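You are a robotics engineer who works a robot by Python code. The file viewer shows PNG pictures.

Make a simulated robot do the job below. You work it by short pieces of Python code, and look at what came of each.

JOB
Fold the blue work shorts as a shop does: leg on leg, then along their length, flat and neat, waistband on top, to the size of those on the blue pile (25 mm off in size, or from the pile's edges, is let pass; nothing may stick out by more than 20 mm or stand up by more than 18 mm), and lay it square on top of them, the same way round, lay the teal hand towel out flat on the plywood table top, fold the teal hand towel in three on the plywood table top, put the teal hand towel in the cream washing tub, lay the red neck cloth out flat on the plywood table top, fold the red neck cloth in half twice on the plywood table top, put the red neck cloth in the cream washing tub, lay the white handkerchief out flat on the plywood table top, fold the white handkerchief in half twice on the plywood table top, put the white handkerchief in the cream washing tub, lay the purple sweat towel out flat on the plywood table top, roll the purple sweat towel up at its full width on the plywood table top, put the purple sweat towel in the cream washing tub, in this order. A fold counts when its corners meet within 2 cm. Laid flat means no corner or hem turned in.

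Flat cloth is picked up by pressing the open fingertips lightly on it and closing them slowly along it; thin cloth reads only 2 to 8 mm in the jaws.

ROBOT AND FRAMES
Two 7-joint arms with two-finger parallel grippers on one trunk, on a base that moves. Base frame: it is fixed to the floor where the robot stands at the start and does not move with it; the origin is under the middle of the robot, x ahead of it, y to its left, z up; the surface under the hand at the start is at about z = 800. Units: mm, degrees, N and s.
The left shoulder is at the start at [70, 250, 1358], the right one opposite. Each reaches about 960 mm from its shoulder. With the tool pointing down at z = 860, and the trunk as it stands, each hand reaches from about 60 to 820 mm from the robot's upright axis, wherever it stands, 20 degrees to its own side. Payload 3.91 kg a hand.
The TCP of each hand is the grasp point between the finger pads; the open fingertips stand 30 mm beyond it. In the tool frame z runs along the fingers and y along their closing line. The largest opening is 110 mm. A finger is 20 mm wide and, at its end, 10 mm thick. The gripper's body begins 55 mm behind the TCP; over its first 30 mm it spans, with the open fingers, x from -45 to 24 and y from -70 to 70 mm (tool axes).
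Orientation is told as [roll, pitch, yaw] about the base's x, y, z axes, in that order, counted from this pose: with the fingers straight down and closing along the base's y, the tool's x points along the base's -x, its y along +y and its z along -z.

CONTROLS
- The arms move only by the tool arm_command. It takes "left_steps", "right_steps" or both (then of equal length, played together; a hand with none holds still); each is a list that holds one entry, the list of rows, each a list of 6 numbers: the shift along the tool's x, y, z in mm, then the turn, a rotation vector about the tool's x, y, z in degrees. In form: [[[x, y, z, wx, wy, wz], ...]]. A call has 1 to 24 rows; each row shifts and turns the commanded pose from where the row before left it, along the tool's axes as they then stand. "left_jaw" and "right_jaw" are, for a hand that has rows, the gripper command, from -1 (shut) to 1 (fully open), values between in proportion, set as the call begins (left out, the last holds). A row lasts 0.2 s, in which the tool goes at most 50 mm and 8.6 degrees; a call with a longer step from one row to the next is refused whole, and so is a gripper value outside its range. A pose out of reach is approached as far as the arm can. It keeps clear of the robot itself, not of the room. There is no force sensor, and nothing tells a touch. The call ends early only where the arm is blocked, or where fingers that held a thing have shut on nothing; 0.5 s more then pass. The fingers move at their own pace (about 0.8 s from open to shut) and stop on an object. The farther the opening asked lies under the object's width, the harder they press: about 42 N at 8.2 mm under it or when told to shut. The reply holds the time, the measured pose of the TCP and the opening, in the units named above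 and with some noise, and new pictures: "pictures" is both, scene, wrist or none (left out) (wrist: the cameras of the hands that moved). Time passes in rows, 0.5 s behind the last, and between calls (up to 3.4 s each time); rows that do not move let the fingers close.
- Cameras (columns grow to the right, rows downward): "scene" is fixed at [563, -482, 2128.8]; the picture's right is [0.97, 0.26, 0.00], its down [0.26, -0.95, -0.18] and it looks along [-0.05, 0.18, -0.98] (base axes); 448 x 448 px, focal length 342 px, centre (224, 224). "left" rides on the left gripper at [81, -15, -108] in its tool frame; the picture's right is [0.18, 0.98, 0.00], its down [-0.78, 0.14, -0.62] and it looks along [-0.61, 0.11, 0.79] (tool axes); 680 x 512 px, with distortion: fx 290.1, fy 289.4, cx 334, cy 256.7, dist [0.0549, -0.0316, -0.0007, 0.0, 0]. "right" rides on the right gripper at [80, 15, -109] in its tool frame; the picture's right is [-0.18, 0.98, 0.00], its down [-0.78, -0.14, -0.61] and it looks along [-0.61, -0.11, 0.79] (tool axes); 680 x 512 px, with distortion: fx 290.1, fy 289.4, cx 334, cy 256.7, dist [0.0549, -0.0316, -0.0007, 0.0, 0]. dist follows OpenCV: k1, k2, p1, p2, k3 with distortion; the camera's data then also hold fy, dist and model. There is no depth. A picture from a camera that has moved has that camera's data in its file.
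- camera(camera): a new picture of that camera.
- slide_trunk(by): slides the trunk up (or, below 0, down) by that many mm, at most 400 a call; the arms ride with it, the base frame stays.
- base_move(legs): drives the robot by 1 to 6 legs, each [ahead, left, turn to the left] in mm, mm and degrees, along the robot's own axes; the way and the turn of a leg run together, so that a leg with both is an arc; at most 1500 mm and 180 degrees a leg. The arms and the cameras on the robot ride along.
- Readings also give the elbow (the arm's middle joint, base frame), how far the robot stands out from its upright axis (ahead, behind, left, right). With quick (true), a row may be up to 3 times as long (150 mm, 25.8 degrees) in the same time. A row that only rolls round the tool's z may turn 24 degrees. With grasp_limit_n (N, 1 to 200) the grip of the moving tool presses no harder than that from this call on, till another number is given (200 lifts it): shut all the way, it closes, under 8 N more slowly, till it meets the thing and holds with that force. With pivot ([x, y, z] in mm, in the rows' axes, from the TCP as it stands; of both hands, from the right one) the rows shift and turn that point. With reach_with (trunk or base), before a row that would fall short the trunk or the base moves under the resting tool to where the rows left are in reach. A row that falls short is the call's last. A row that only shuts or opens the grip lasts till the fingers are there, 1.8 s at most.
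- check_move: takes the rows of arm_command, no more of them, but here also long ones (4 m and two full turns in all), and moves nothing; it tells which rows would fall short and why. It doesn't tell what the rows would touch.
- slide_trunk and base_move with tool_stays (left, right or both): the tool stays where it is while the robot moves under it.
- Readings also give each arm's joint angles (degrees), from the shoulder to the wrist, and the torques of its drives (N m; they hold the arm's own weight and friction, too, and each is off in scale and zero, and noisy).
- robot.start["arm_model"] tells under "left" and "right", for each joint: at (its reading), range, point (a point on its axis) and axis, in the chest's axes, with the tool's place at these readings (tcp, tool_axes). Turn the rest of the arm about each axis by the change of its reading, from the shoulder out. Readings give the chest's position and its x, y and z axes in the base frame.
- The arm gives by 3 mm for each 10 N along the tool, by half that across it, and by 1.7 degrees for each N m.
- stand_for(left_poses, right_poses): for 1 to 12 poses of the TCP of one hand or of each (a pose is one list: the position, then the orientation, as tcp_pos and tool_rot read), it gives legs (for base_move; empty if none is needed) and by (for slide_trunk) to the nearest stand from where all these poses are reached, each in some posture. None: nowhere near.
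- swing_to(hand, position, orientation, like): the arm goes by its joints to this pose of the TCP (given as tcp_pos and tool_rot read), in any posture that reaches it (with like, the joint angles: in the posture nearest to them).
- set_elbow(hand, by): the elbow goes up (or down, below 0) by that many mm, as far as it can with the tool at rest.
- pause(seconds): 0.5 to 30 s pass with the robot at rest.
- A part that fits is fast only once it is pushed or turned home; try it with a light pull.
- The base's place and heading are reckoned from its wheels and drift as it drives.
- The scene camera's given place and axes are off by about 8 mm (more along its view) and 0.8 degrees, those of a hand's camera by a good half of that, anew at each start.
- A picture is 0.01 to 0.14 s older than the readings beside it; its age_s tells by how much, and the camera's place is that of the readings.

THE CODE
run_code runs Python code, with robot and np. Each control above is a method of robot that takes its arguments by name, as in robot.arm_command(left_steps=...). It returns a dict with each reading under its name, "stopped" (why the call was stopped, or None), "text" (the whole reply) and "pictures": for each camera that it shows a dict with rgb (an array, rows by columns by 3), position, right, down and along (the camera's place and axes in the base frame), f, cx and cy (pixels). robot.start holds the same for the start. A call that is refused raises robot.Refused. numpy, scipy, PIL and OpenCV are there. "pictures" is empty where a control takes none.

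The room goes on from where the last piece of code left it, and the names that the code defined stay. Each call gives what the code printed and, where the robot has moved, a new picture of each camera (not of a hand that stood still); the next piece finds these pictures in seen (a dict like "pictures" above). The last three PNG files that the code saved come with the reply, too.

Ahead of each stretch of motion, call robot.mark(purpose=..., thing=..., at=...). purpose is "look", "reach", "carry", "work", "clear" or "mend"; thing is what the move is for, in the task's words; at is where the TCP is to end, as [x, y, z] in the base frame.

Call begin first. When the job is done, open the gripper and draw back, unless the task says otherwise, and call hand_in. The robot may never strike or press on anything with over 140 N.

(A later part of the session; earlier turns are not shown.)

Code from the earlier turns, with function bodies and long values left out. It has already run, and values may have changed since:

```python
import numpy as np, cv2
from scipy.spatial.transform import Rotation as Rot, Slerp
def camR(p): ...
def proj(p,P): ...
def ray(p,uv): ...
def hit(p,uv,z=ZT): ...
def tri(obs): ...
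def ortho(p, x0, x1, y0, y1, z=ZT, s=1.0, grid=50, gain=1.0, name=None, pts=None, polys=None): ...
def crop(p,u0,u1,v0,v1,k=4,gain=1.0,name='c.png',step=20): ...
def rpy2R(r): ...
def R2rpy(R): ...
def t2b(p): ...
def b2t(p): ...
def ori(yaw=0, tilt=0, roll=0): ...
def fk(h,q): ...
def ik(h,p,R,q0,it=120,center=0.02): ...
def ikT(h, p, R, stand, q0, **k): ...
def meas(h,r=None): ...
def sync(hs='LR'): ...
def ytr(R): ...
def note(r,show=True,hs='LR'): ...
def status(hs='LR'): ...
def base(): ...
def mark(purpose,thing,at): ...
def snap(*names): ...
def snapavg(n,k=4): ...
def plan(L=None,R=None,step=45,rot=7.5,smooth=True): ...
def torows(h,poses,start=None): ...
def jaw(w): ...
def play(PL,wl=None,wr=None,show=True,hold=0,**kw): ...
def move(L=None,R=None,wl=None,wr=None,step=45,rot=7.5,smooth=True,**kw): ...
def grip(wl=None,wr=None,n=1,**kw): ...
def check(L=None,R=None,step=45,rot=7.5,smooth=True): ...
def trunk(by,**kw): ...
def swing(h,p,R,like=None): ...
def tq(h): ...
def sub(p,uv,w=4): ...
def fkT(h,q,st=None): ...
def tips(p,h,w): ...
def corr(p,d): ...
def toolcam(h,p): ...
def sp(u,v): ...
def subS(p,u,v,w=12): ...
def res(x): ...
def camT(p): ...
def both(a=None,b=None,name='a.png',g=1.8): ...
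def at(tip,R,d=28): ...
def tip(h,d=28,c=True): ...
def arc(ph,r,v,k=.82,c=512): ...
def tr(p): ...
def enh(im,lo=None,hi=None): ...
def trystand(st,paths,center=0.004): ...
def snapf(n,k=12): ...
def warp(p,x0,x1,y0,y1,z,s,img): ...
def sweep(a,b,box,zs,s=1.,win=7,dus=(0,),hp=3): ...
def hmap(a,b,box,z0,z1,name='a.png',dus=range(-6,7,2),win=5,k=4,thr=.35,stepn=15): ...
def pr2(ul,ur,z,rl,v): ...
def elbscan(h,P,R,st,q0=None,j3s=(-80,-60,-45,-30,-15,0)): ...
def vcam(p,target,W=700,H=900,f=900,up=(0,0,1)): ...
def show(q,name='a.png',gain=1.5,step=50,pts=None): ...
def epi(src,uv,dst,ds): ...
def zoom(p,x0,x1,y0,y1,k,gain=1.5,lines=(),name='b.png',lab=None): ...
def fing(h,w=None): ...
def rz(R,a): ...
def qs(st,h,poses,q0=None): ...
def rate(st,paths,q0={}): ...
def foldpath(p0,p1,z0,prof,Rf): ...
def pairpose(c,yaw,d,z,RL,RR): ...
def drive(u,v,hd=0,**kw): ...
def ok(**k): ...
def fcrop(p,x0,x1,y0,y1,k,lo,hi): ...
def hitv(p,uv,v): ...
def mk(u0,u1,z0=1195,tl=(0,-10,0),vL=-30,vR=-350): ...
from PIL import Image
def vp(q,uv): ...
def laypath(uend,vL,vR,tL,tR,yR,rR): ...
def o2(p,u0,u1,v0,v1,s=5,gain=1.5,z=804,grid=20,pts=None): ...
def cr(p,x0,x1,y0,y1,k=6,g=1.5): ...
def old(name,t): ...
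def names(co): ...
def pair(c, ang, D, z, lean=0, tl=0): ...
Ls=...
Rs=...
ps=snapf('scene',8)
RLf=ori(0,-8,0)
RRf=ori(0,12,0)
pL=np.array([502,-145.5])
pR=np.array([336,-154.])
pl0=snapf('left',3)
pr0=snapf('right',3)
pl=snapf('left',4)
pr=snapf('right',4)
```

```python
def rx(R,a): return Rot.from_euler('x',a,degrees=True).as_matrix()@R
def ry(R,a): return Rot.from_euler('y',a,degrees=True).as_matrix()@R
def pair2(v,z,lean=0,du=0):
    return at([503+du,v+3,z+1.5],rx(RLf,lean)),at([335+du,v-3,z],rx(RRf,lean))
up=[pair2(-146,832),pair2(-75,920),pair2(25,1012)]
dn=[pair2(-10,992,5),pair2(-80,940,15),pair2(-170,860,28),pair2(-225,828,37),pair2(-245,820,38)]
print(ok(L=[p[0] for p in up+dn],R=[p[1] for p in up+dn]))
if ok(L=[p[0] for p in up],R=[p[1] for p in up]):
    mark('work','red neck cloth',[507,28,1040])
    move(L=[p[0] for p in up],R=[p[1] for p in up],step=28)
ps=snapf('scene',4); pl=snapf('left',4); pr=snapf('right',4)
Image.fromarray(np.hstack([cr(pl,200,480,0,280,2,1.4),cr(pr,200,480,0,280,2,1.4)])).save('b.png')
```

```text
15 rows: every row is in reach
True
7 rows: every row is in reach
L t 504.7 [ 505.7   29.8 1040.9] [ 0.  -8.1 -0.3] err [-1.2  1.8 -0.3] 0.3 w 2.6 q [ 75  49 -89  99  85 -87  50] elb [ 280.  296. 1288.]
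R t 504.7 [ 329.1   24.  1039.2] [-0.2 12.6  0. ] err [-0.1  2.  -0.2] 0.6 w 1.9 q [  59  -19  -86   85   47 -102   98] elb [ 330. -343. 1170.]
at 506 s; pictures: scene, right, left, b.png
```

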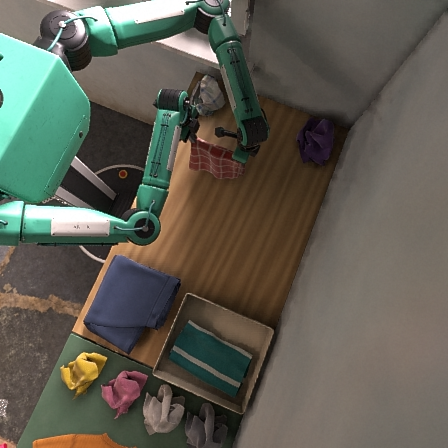

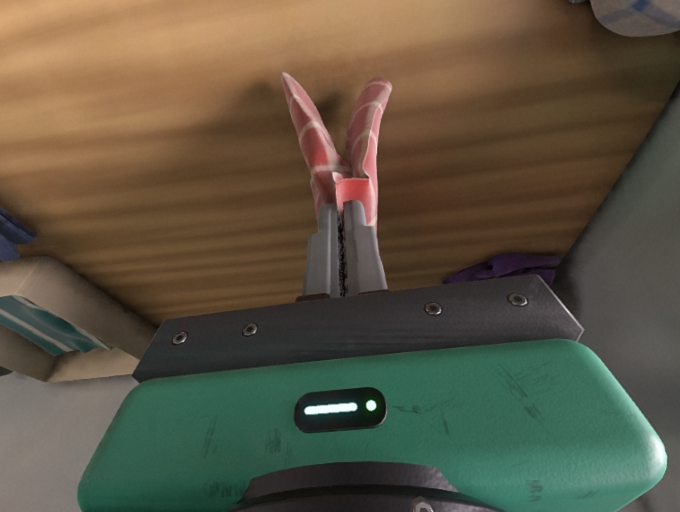

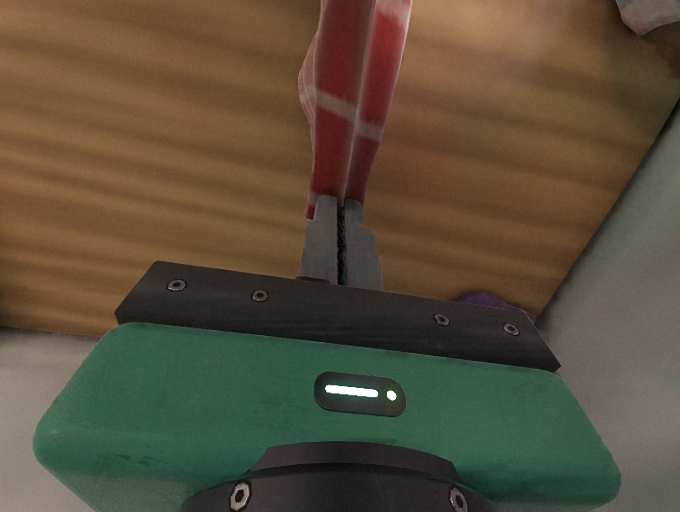

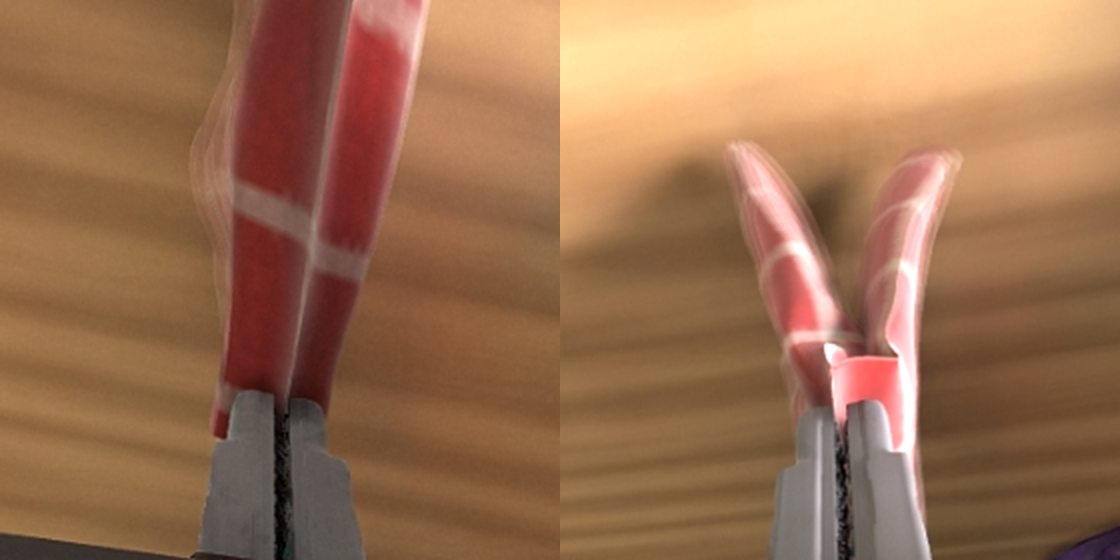

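```python
dn=[pair2(0,1006,15),pair2(-45,975,28),pair2(-110,915,35),pair2(-185,850,38),pair2(-228,827,40),pair2(-250,820,40)]
if ok(L=[p[0] for p in dn],R=[p[1] for p in dn]):
    mark('work','red neck cloth',[507,-265,843])
    move(L=[p[0] for p in dn],R=[p[1] for p in dn],step=26)
ps=snapf('scene',8); pl=snapf('left',4); pr=snapf('right',4)
Image.fromarray(np.hstack([np.clip(pl['rgb']*1.2,0,255),np.clip(pr['rgb']*1.2,0,255)]).astype(np.uint8)).save('b.png')
ortho(ps,250,600,-380,50,z=808,s=2.6,gain=1.3,name='a.png')
```

```text
10 rows: every row is in reach
L t 512.3 [ 507.1 -266.   842.9] [-0.1 -8.1 40.1] err [ 0.2 -1.2  0.2] 0.1 w 2.6 q [  60  -16 -107   34   65 -101   62] elb [ 338. -121. 1164.]
R t 512.3 [ 328.9 -271.3  840.9] [ 0.1 12.3 39.7] err [-0.3 -0.7 -0.1] 0.3 w 1.9 q [ 35  39 -89 110  30 -34  86] elb [ 197. -732. 1095.]
at 512 s; pictures: scene, right, left, b.png, a.png
```

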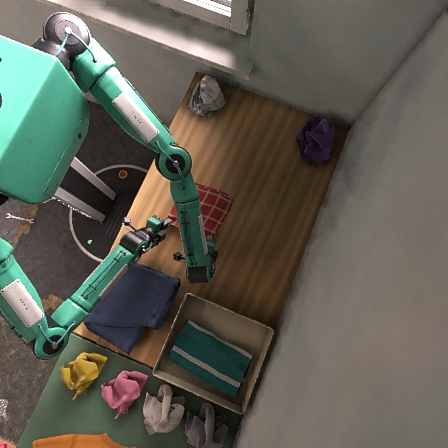

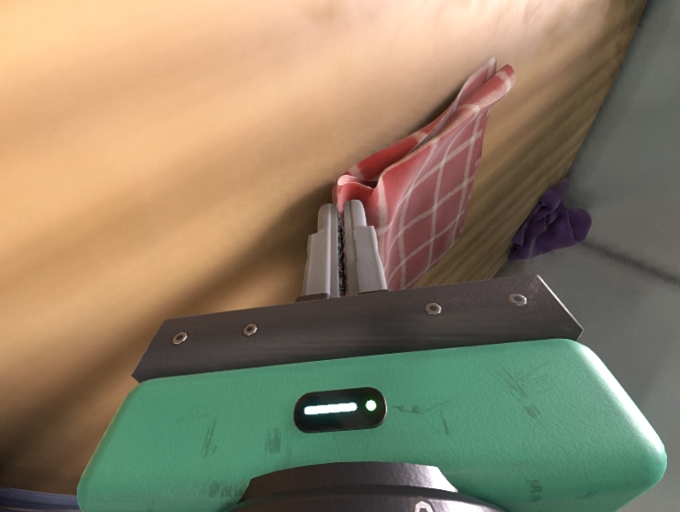

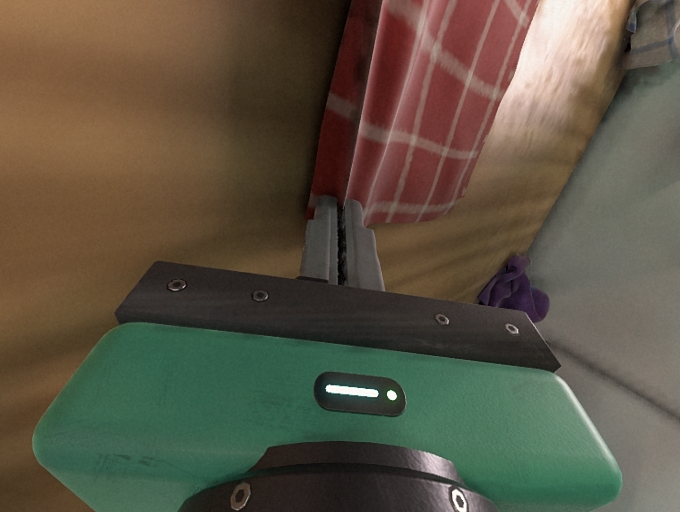

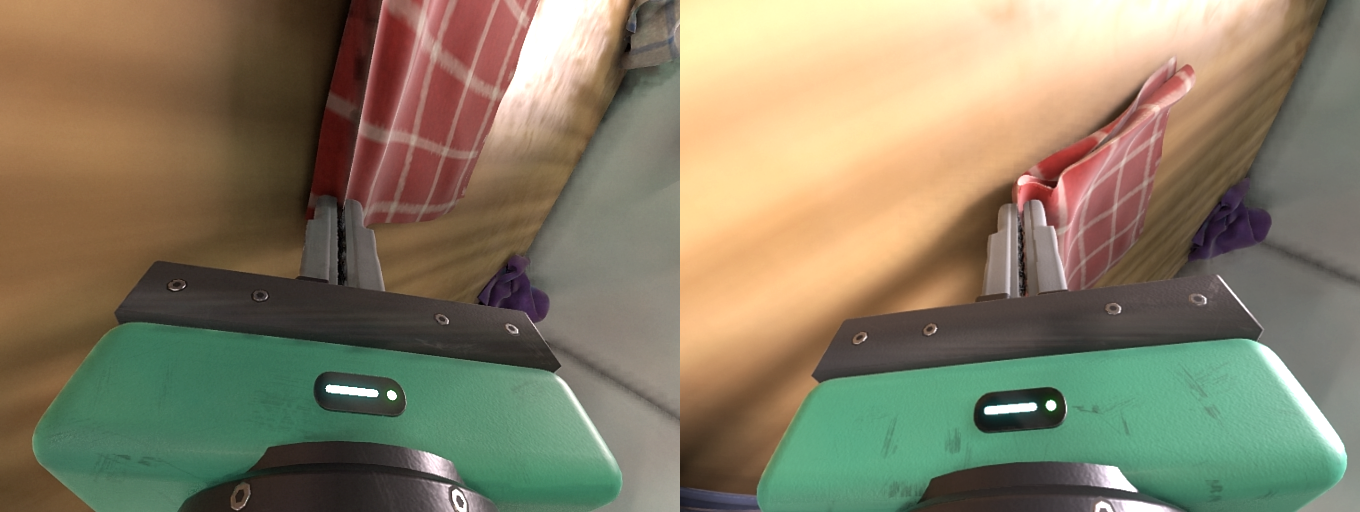

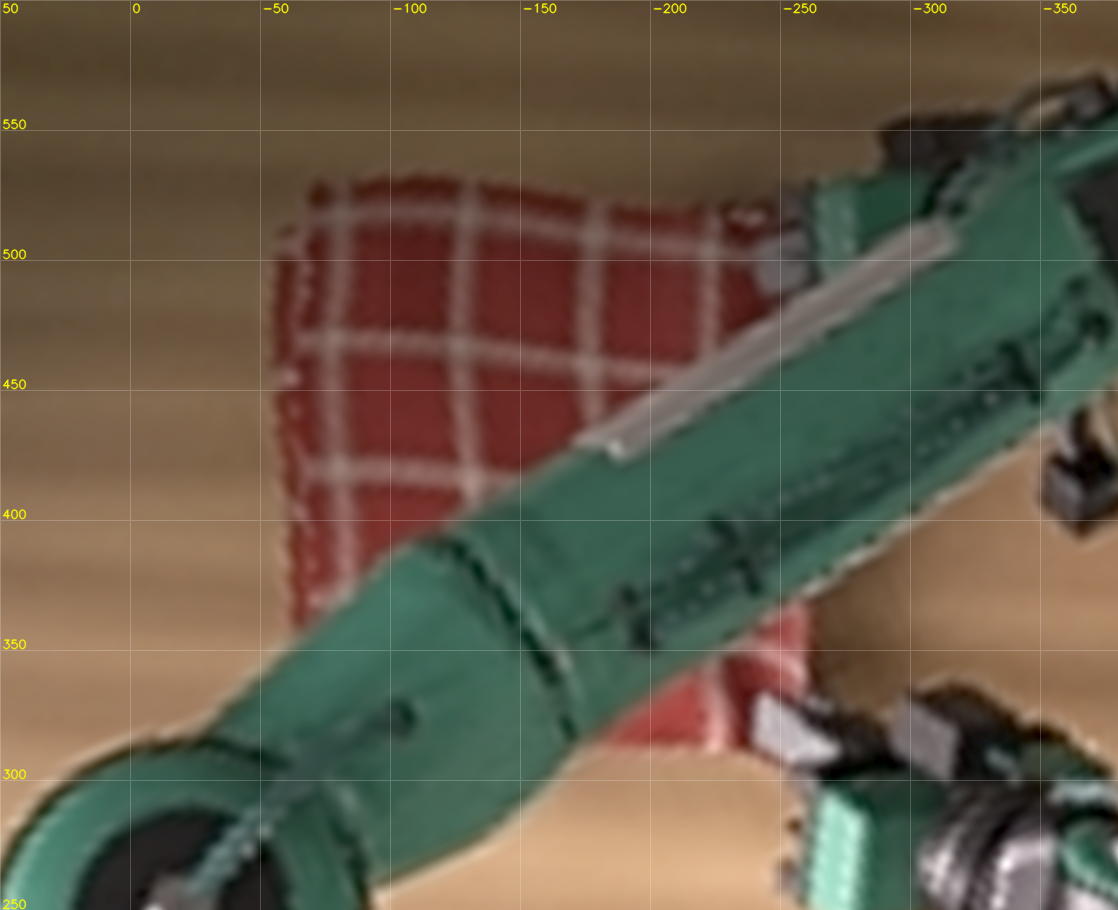

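```python
mark('clear','red neck cloth',[507,-300,870])
P=[pair2(-250,823,40),pair2(-250,823,40),pair2(-268,827,39),pair2(-286,846,35)]
if ok(L=[p[0] for p in P],R=[p[1] for p in P]):
    play({'L':[p[0] for p in P],'R':[p[1] for p in P]},wl=20,wr=20)
Ls=[at([510,-240,900],ori(-20,-3,15)),at([520,-130,900],ori(-70,0,0)),at([520,-45,860],ori(-120,5,0))]
Rs=[at([335,-280,900],ori(10,8,18)),at([350,-260,910],ori(30,5,0)),at([370,-250,910],ori(45,0,0))]
if ok(L=Ls,R=Rs): move(L=Ls,R=Rs,wl=70,step=40,rot=8.3)
ps=snapf('scene',8); pl=snapf('left',10)
Image.fromarray(o2(pl,400,560,-200,-20,s=6.5,gain=1.7,grid=10,z=807)).save('b.png')
ortho(ps,250,600,-380,50,z=808,s=2.6,gain=1.3,name='a.png')
```

```text
2 rows: every row is in reach
L t 514.1 [ 506.6 -298.8  870.5] [-0.1 -8.2 35.2] err [-0.3  0.1  0.3] 0.3 w 20.5 q [  63  -16 -105   39   70 -101   64] elb [ 348. -123. 1182.]
R t 514.1 [ 328.7 -304.8  868.4] [-0.1 12.2 35.3] err [-0.5 -0.1 -0. ] 0.4 w 19.8 q [ 39  44 -90 116  32 -40  87] elb [ 201. -757. 1123.]
18 rows: every row is in reach
L t 518.6 [521.8 -43.2 888.3] [-119.9    5.1    0. ] err [ 0.6 -0.3  0.4] 0.1 w 70.1 q [  71   37 -105   88   80  -62  -66] elb [ 323.  233. 1247.]
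R t 518.6 [ 369.3 -249.5  937.8] [44.7 -0.   0.1] err [-0.7  0.5 -0.2] 0.3 w 19.8 q [  67   20 -101  108   63  -79   48] elb [ 362. -613. 1206.]
at 519 s; pictures: scene, right, left, b.png, a.png
```

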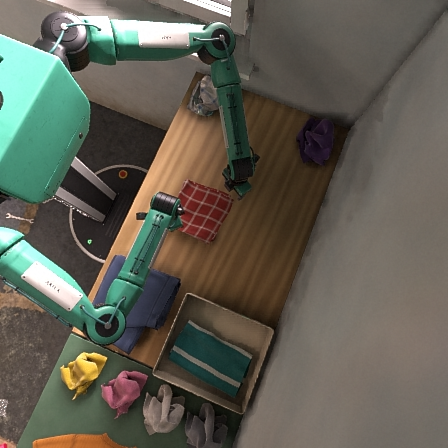

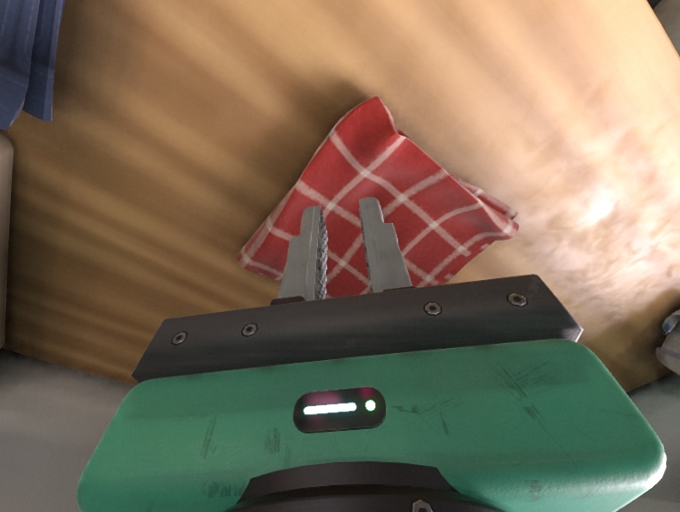

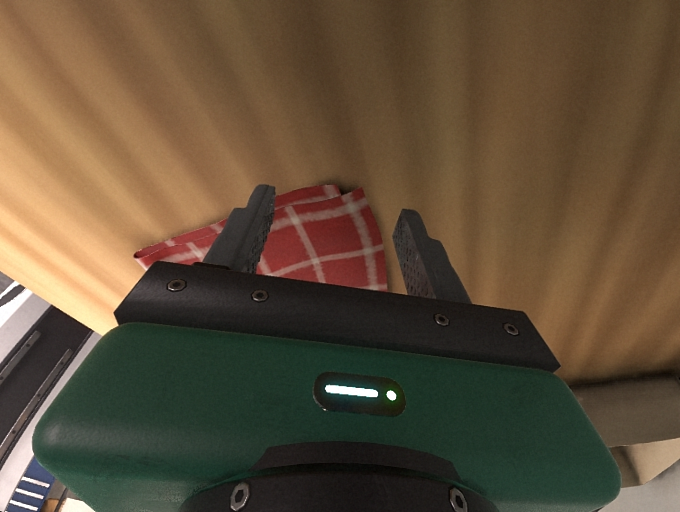

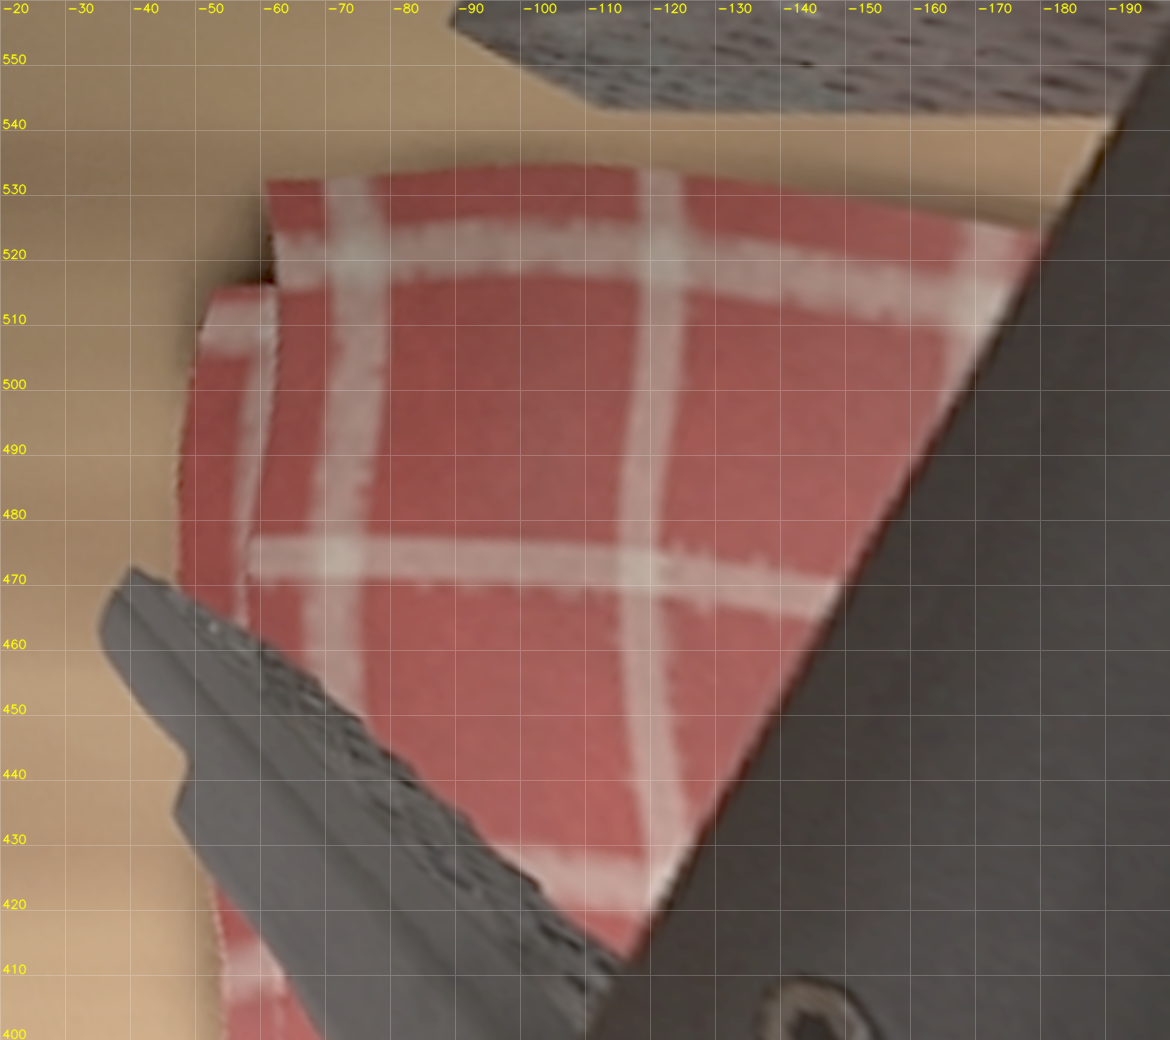

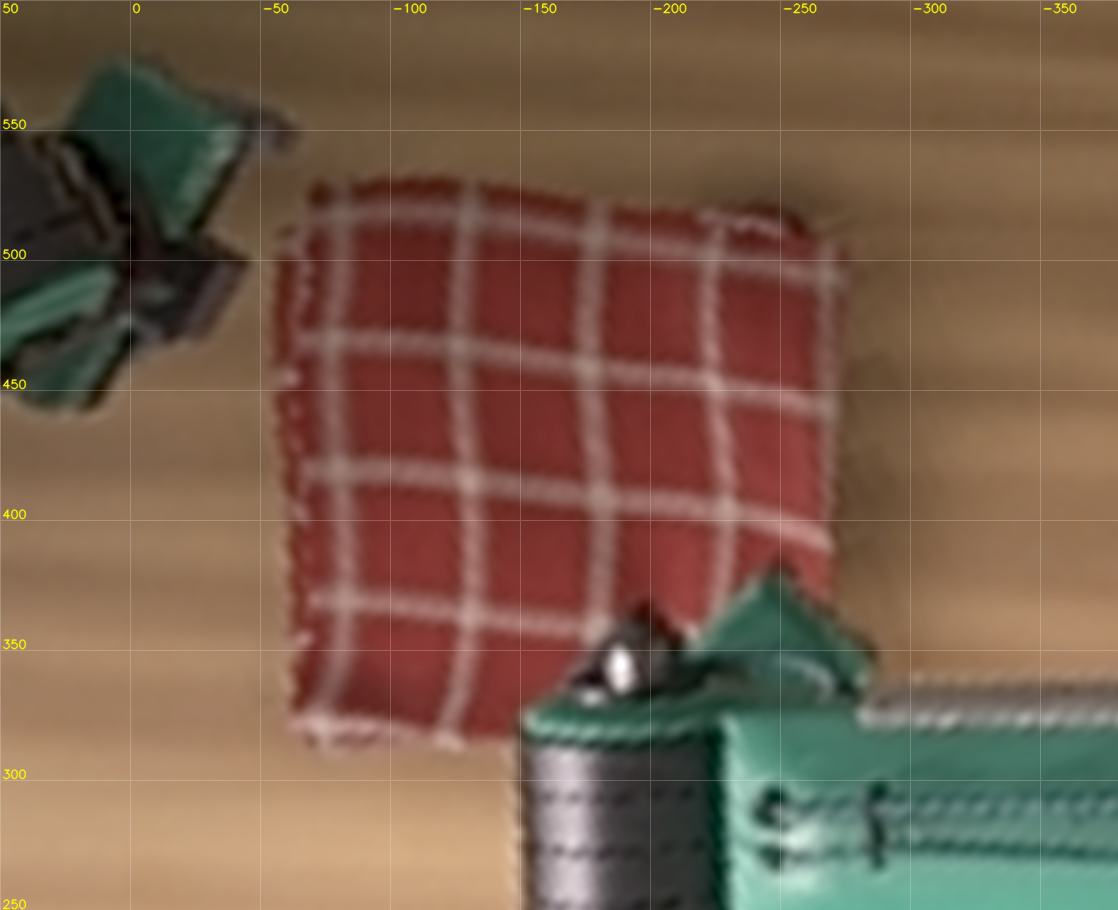

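```python
pl_hi=pl
Ls=[at([535,-40,835],ori(-125,38,0))]
if ok(L=Ls):
    mark('look','red neck cloth',[545,-26,857])
    move(L=Ls,wl=100,step=40,rot=8.3)
pl=snapf('left',12)
q=vcam(pl,[505,-85,808],W=1300,H=700,f=1900); show(q,'a.png',gain=1.9)
print(pl['position'])
```

```text
5 rows: every row is in reach
L t 520.2 [544.7 -26.1 858.5] [-124.9   38.3    0.2] err [-0.2 -0.3  1.4] 0.4 w 100.2 q [  60   33  -90   58  116  -72 -112] elb [ 310.  209. 1184.]
[608.6  93.3 898.1]
at 520 s; pictures: scene, left, a.png
```

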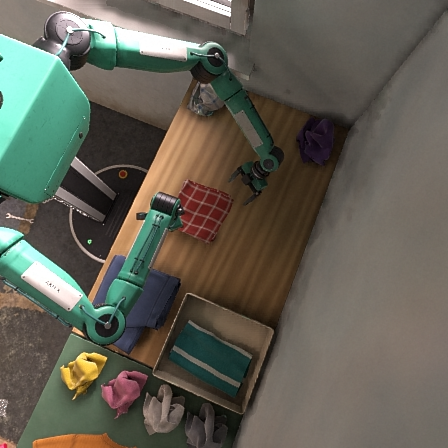

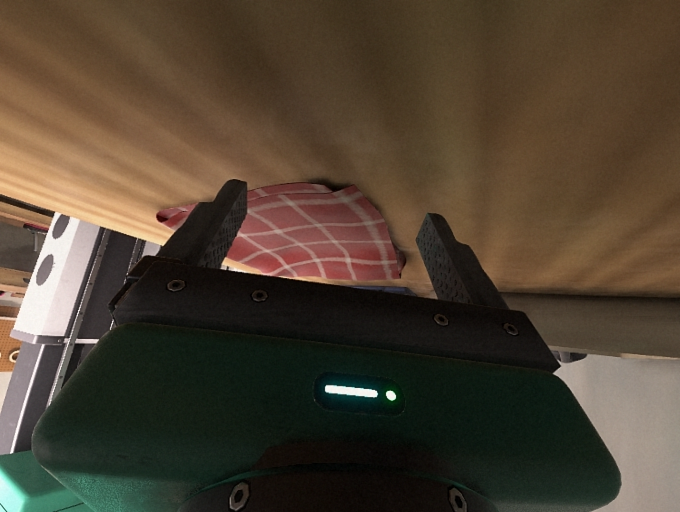

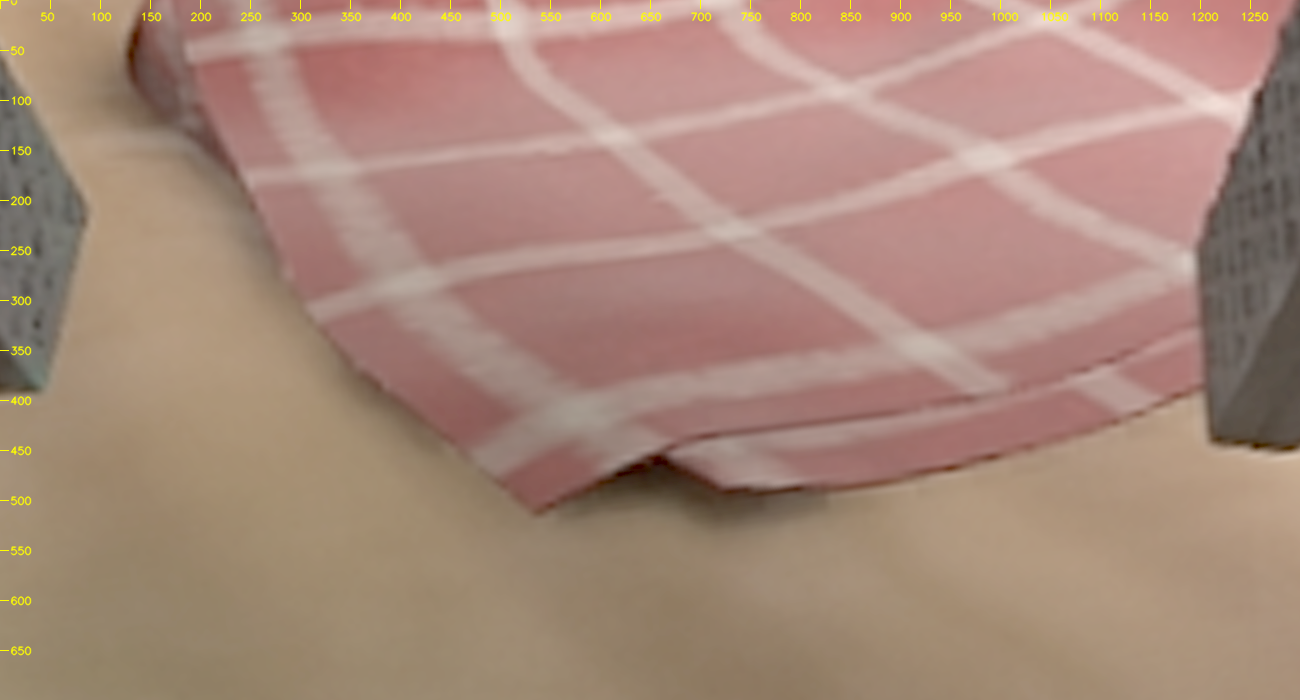

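```python
RLp=ori(-95,28,0); RRp=ori(10,10,0)
Ls=[at([505,-52,835],ori(-105,32,0)),at([488,-61,820],RLp),at([488,-61,809.3],RLp)]
Rs=[at([378,-140,880],ori(25,5,0)),at([384,-94,835],RRp),at([384,-94,807.5],RRp)]
if ok(L=Ls,R=Rs):
    mark('mend','red neck cloth',[365,-92,835])
    move(L=Ls,R=Rs,wl=0,wr=0,step=28)
pl=snapf('left',4); pr=snapf('right',4)
Image.fromarray(o2(pl,440,560,-140,-20,s=7,gain=1.7,grid=10,z=807)).save('b.png')
```

```text
6 rows: every row is in reach
L t 522.3 [489.9 -48.2 835.3] [-95.  28.   0.] err [ 0.7 -0.3  1.3] 0.0 w 30.1 q [ 60  43 -99  84  97 -43 -65] elb [ 275.  265. 1201.]
R t 522.3 [379.  -93.7 834.9] [ 9.8 10.3 -0.1] err [-0.2  1.1 -0.2] 0.4 w 0.0 q [  54   -2 -102   81   44  -75   84] elb [ 331. -458. 1121.]
at 523 s; pictures: scene, right, left, a.png, b.png
```

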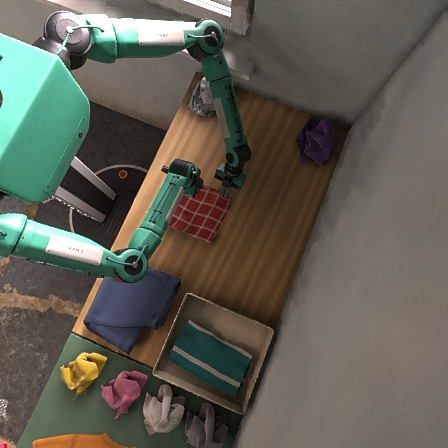

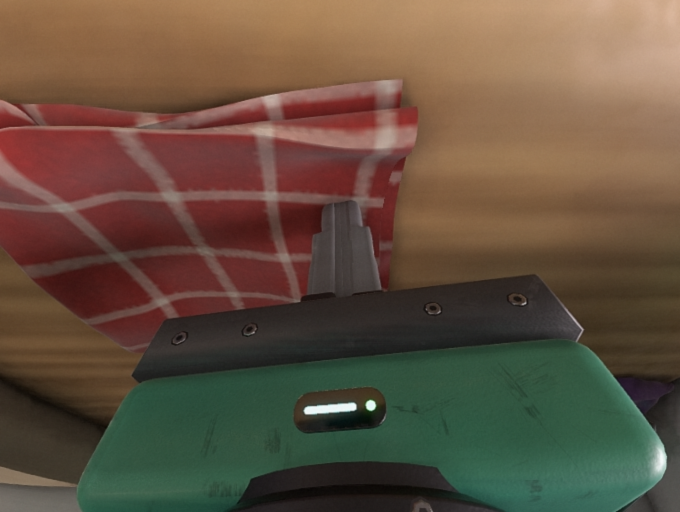

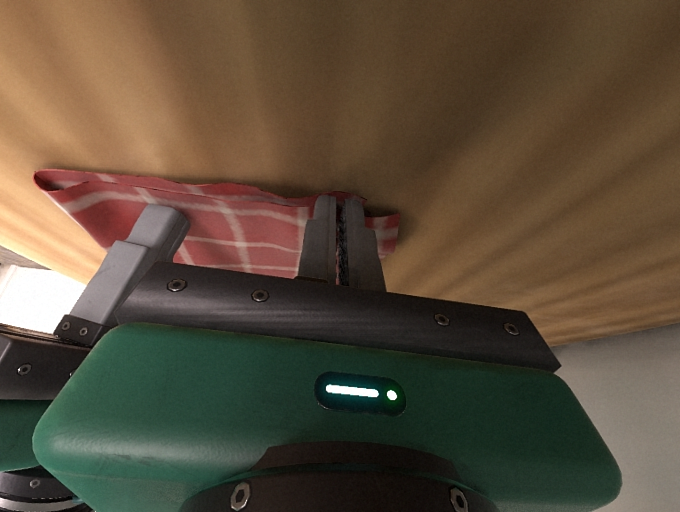

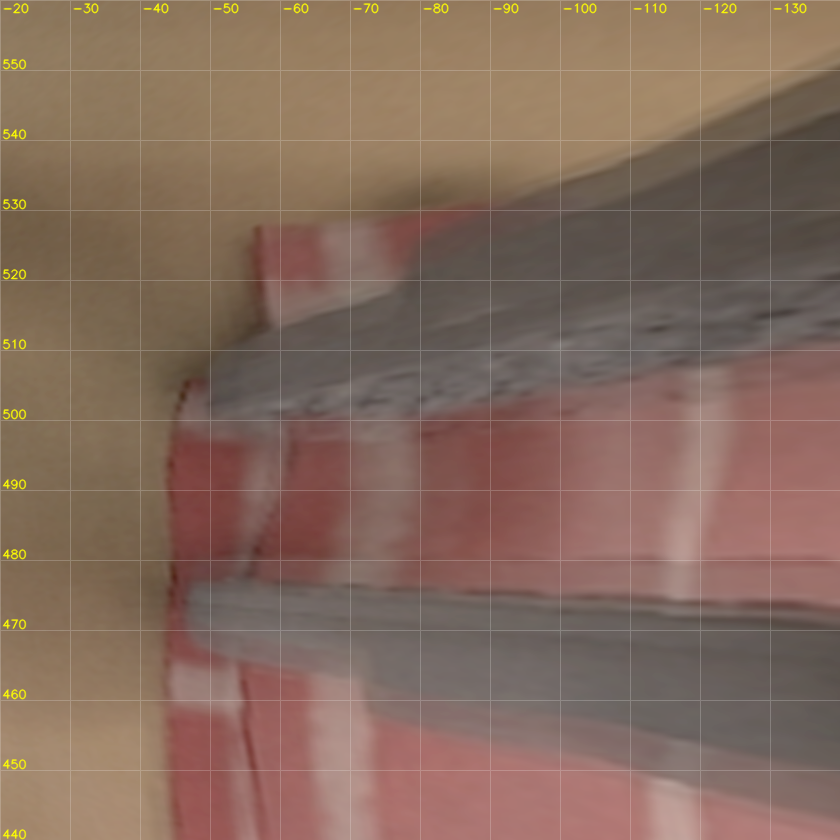

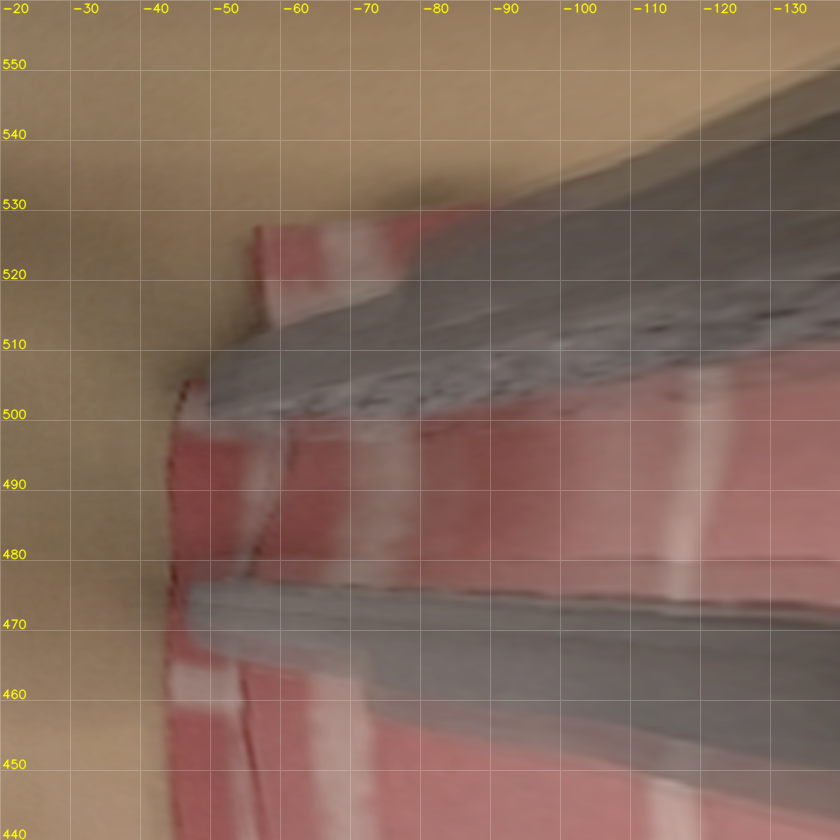

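```python
pl=snapf('left',8); pr=snapf('right',4); ps=snapf('scene',8)
note(robot.pause(seconds=0.5),False); status()
Image.fromarray(cr(pl,230,430,160,290,7,1.7)).save('a.png')
Image.fromarray(o2(pl,420,560,-140,-20,s=7,gain=1.7,grid=10,z=807)).save('b.png')
Image.fromarray(cr(pl,230,430,160,290,7,1.7)).save('a.png')
```

```text
L t 523.5 [489.8 -48.4 835.3] [-94.8  28.2   0.2] err [ 0.7 -0.5  1.3] 0.3 w 0.0 q [ 59  43 -99  84  97 -43 -65] elb [ 274.  266. 1200.]
R t 523.5 [379.  -93.8 835. ] [ 9.8 10.3 -0.1] err [-0.2  1.  -0.1] 0.4 w 0.0 q [  54   -2 -102   81   44  -75   84] elb [ 332. -459. 1121.]
at 524 s; pictures: scene, left, b.png, a.png
```

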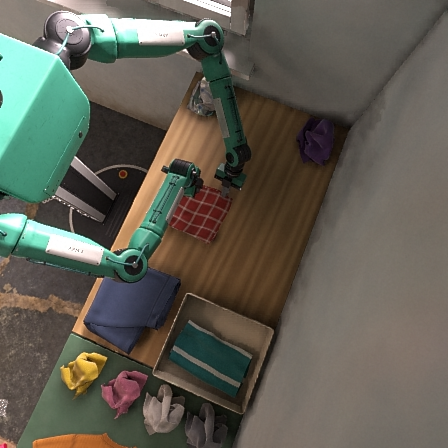

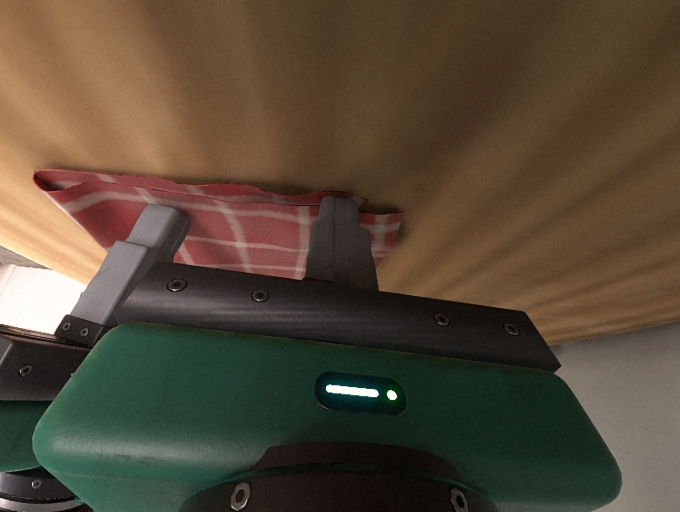

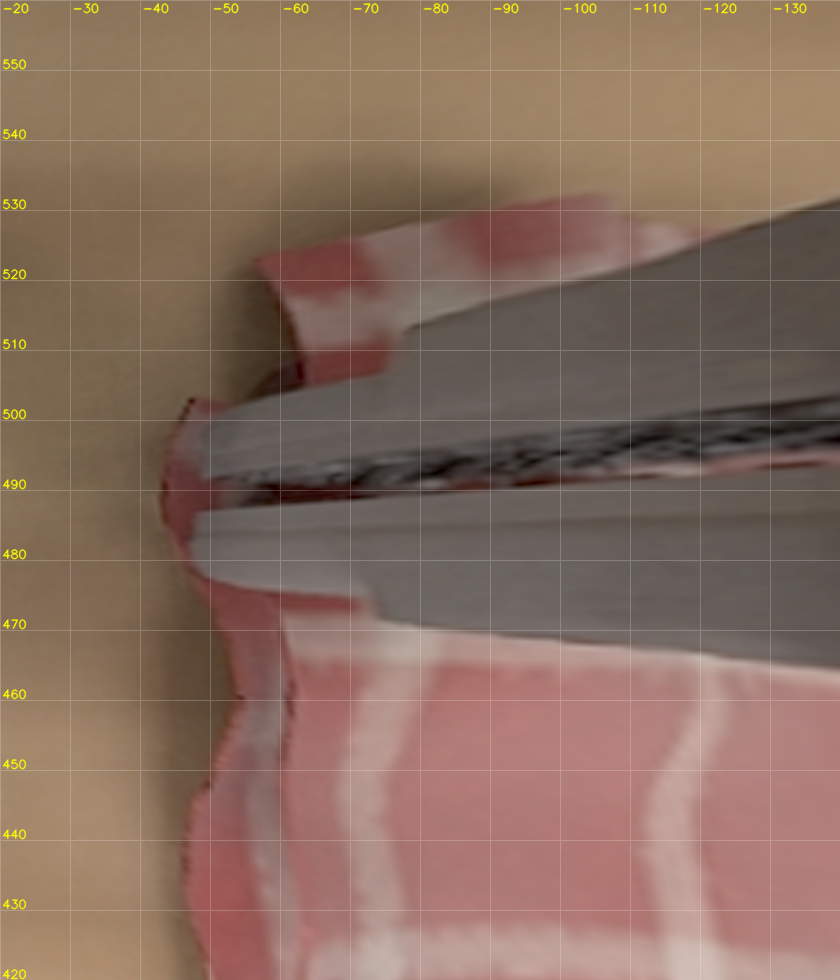

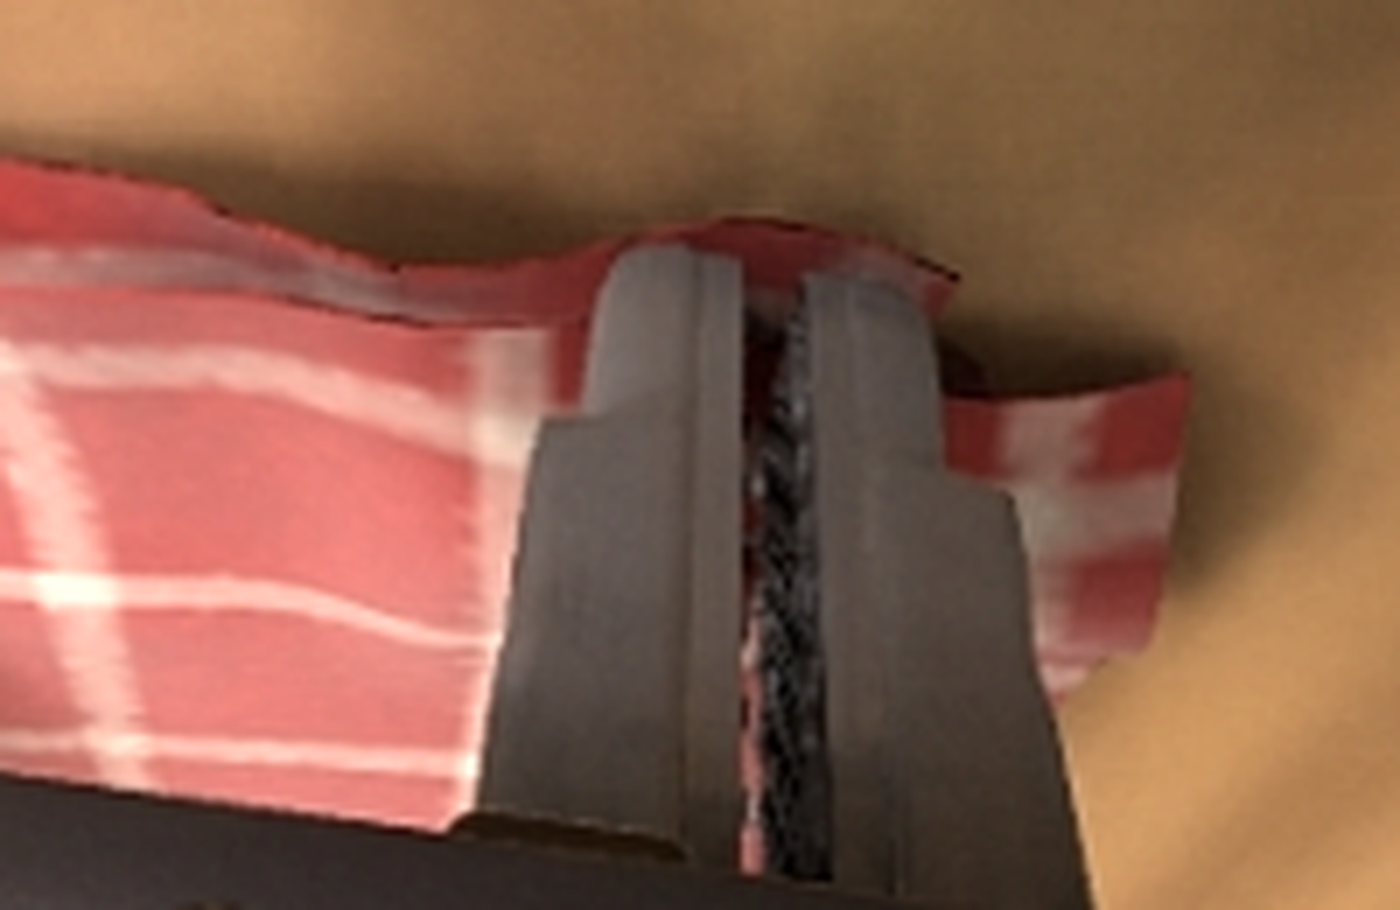

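```python
play({'L':[at([494,-61,809.3],RLp),at([501,-61,809.3],RLp)],'R':[at([384,-94,806],RRp),at([384,-94,805.3],RRp)]})
pl=snapf('left',4)
A=o2(pl,420,560,-140,-20,s=5.5,gain=1.7,grid=10,z=807)
play({'R':[at([379,-93,805.3],RRp),at([374,-92,805.3],RRp),at([370,-92,805.3],RRp)]})
pl=snapf('left',6); pr=snapf('right',4)
Image.fromarray(np.hstack([A,o2(pl,420,560,-140,-20,s=5.5,gain=1.7,grid=10,z=807)])).save('b.png')
Image.fromarray(cr(pl,230,430,160,290,7,1.7)).save('a.png')
```

```text
L t 524.4 [502.2 -48.2 835.3] [-94.8  28.2   0. ] err [ 0.  -0.3  1.3] 0.3 w 0.0 q [ 59  42 -98  82  99 -44 -67] elb [ 279.  260. 1197.]
R t 524.4 [379.  -94.  834.5] [ 9.8 10.3  0. ] err [-0.2  0.8  1.6] 0.4 w 0.0 q [  54   -2 -102   81   44  -75   84] elb [ 331. -459. 1120.]
R t 525.5 [365.7 -92.5 834.5] [ 9.8 10.5 -0.1] err [0.5 0.4 1.6] 0.6 w 0.0 q [  53   -2 -102   82   43  -76   85] elb [ 327. -458. 1116.]
at 525 s; pictures: scene, right, left, b.png, a.png
```

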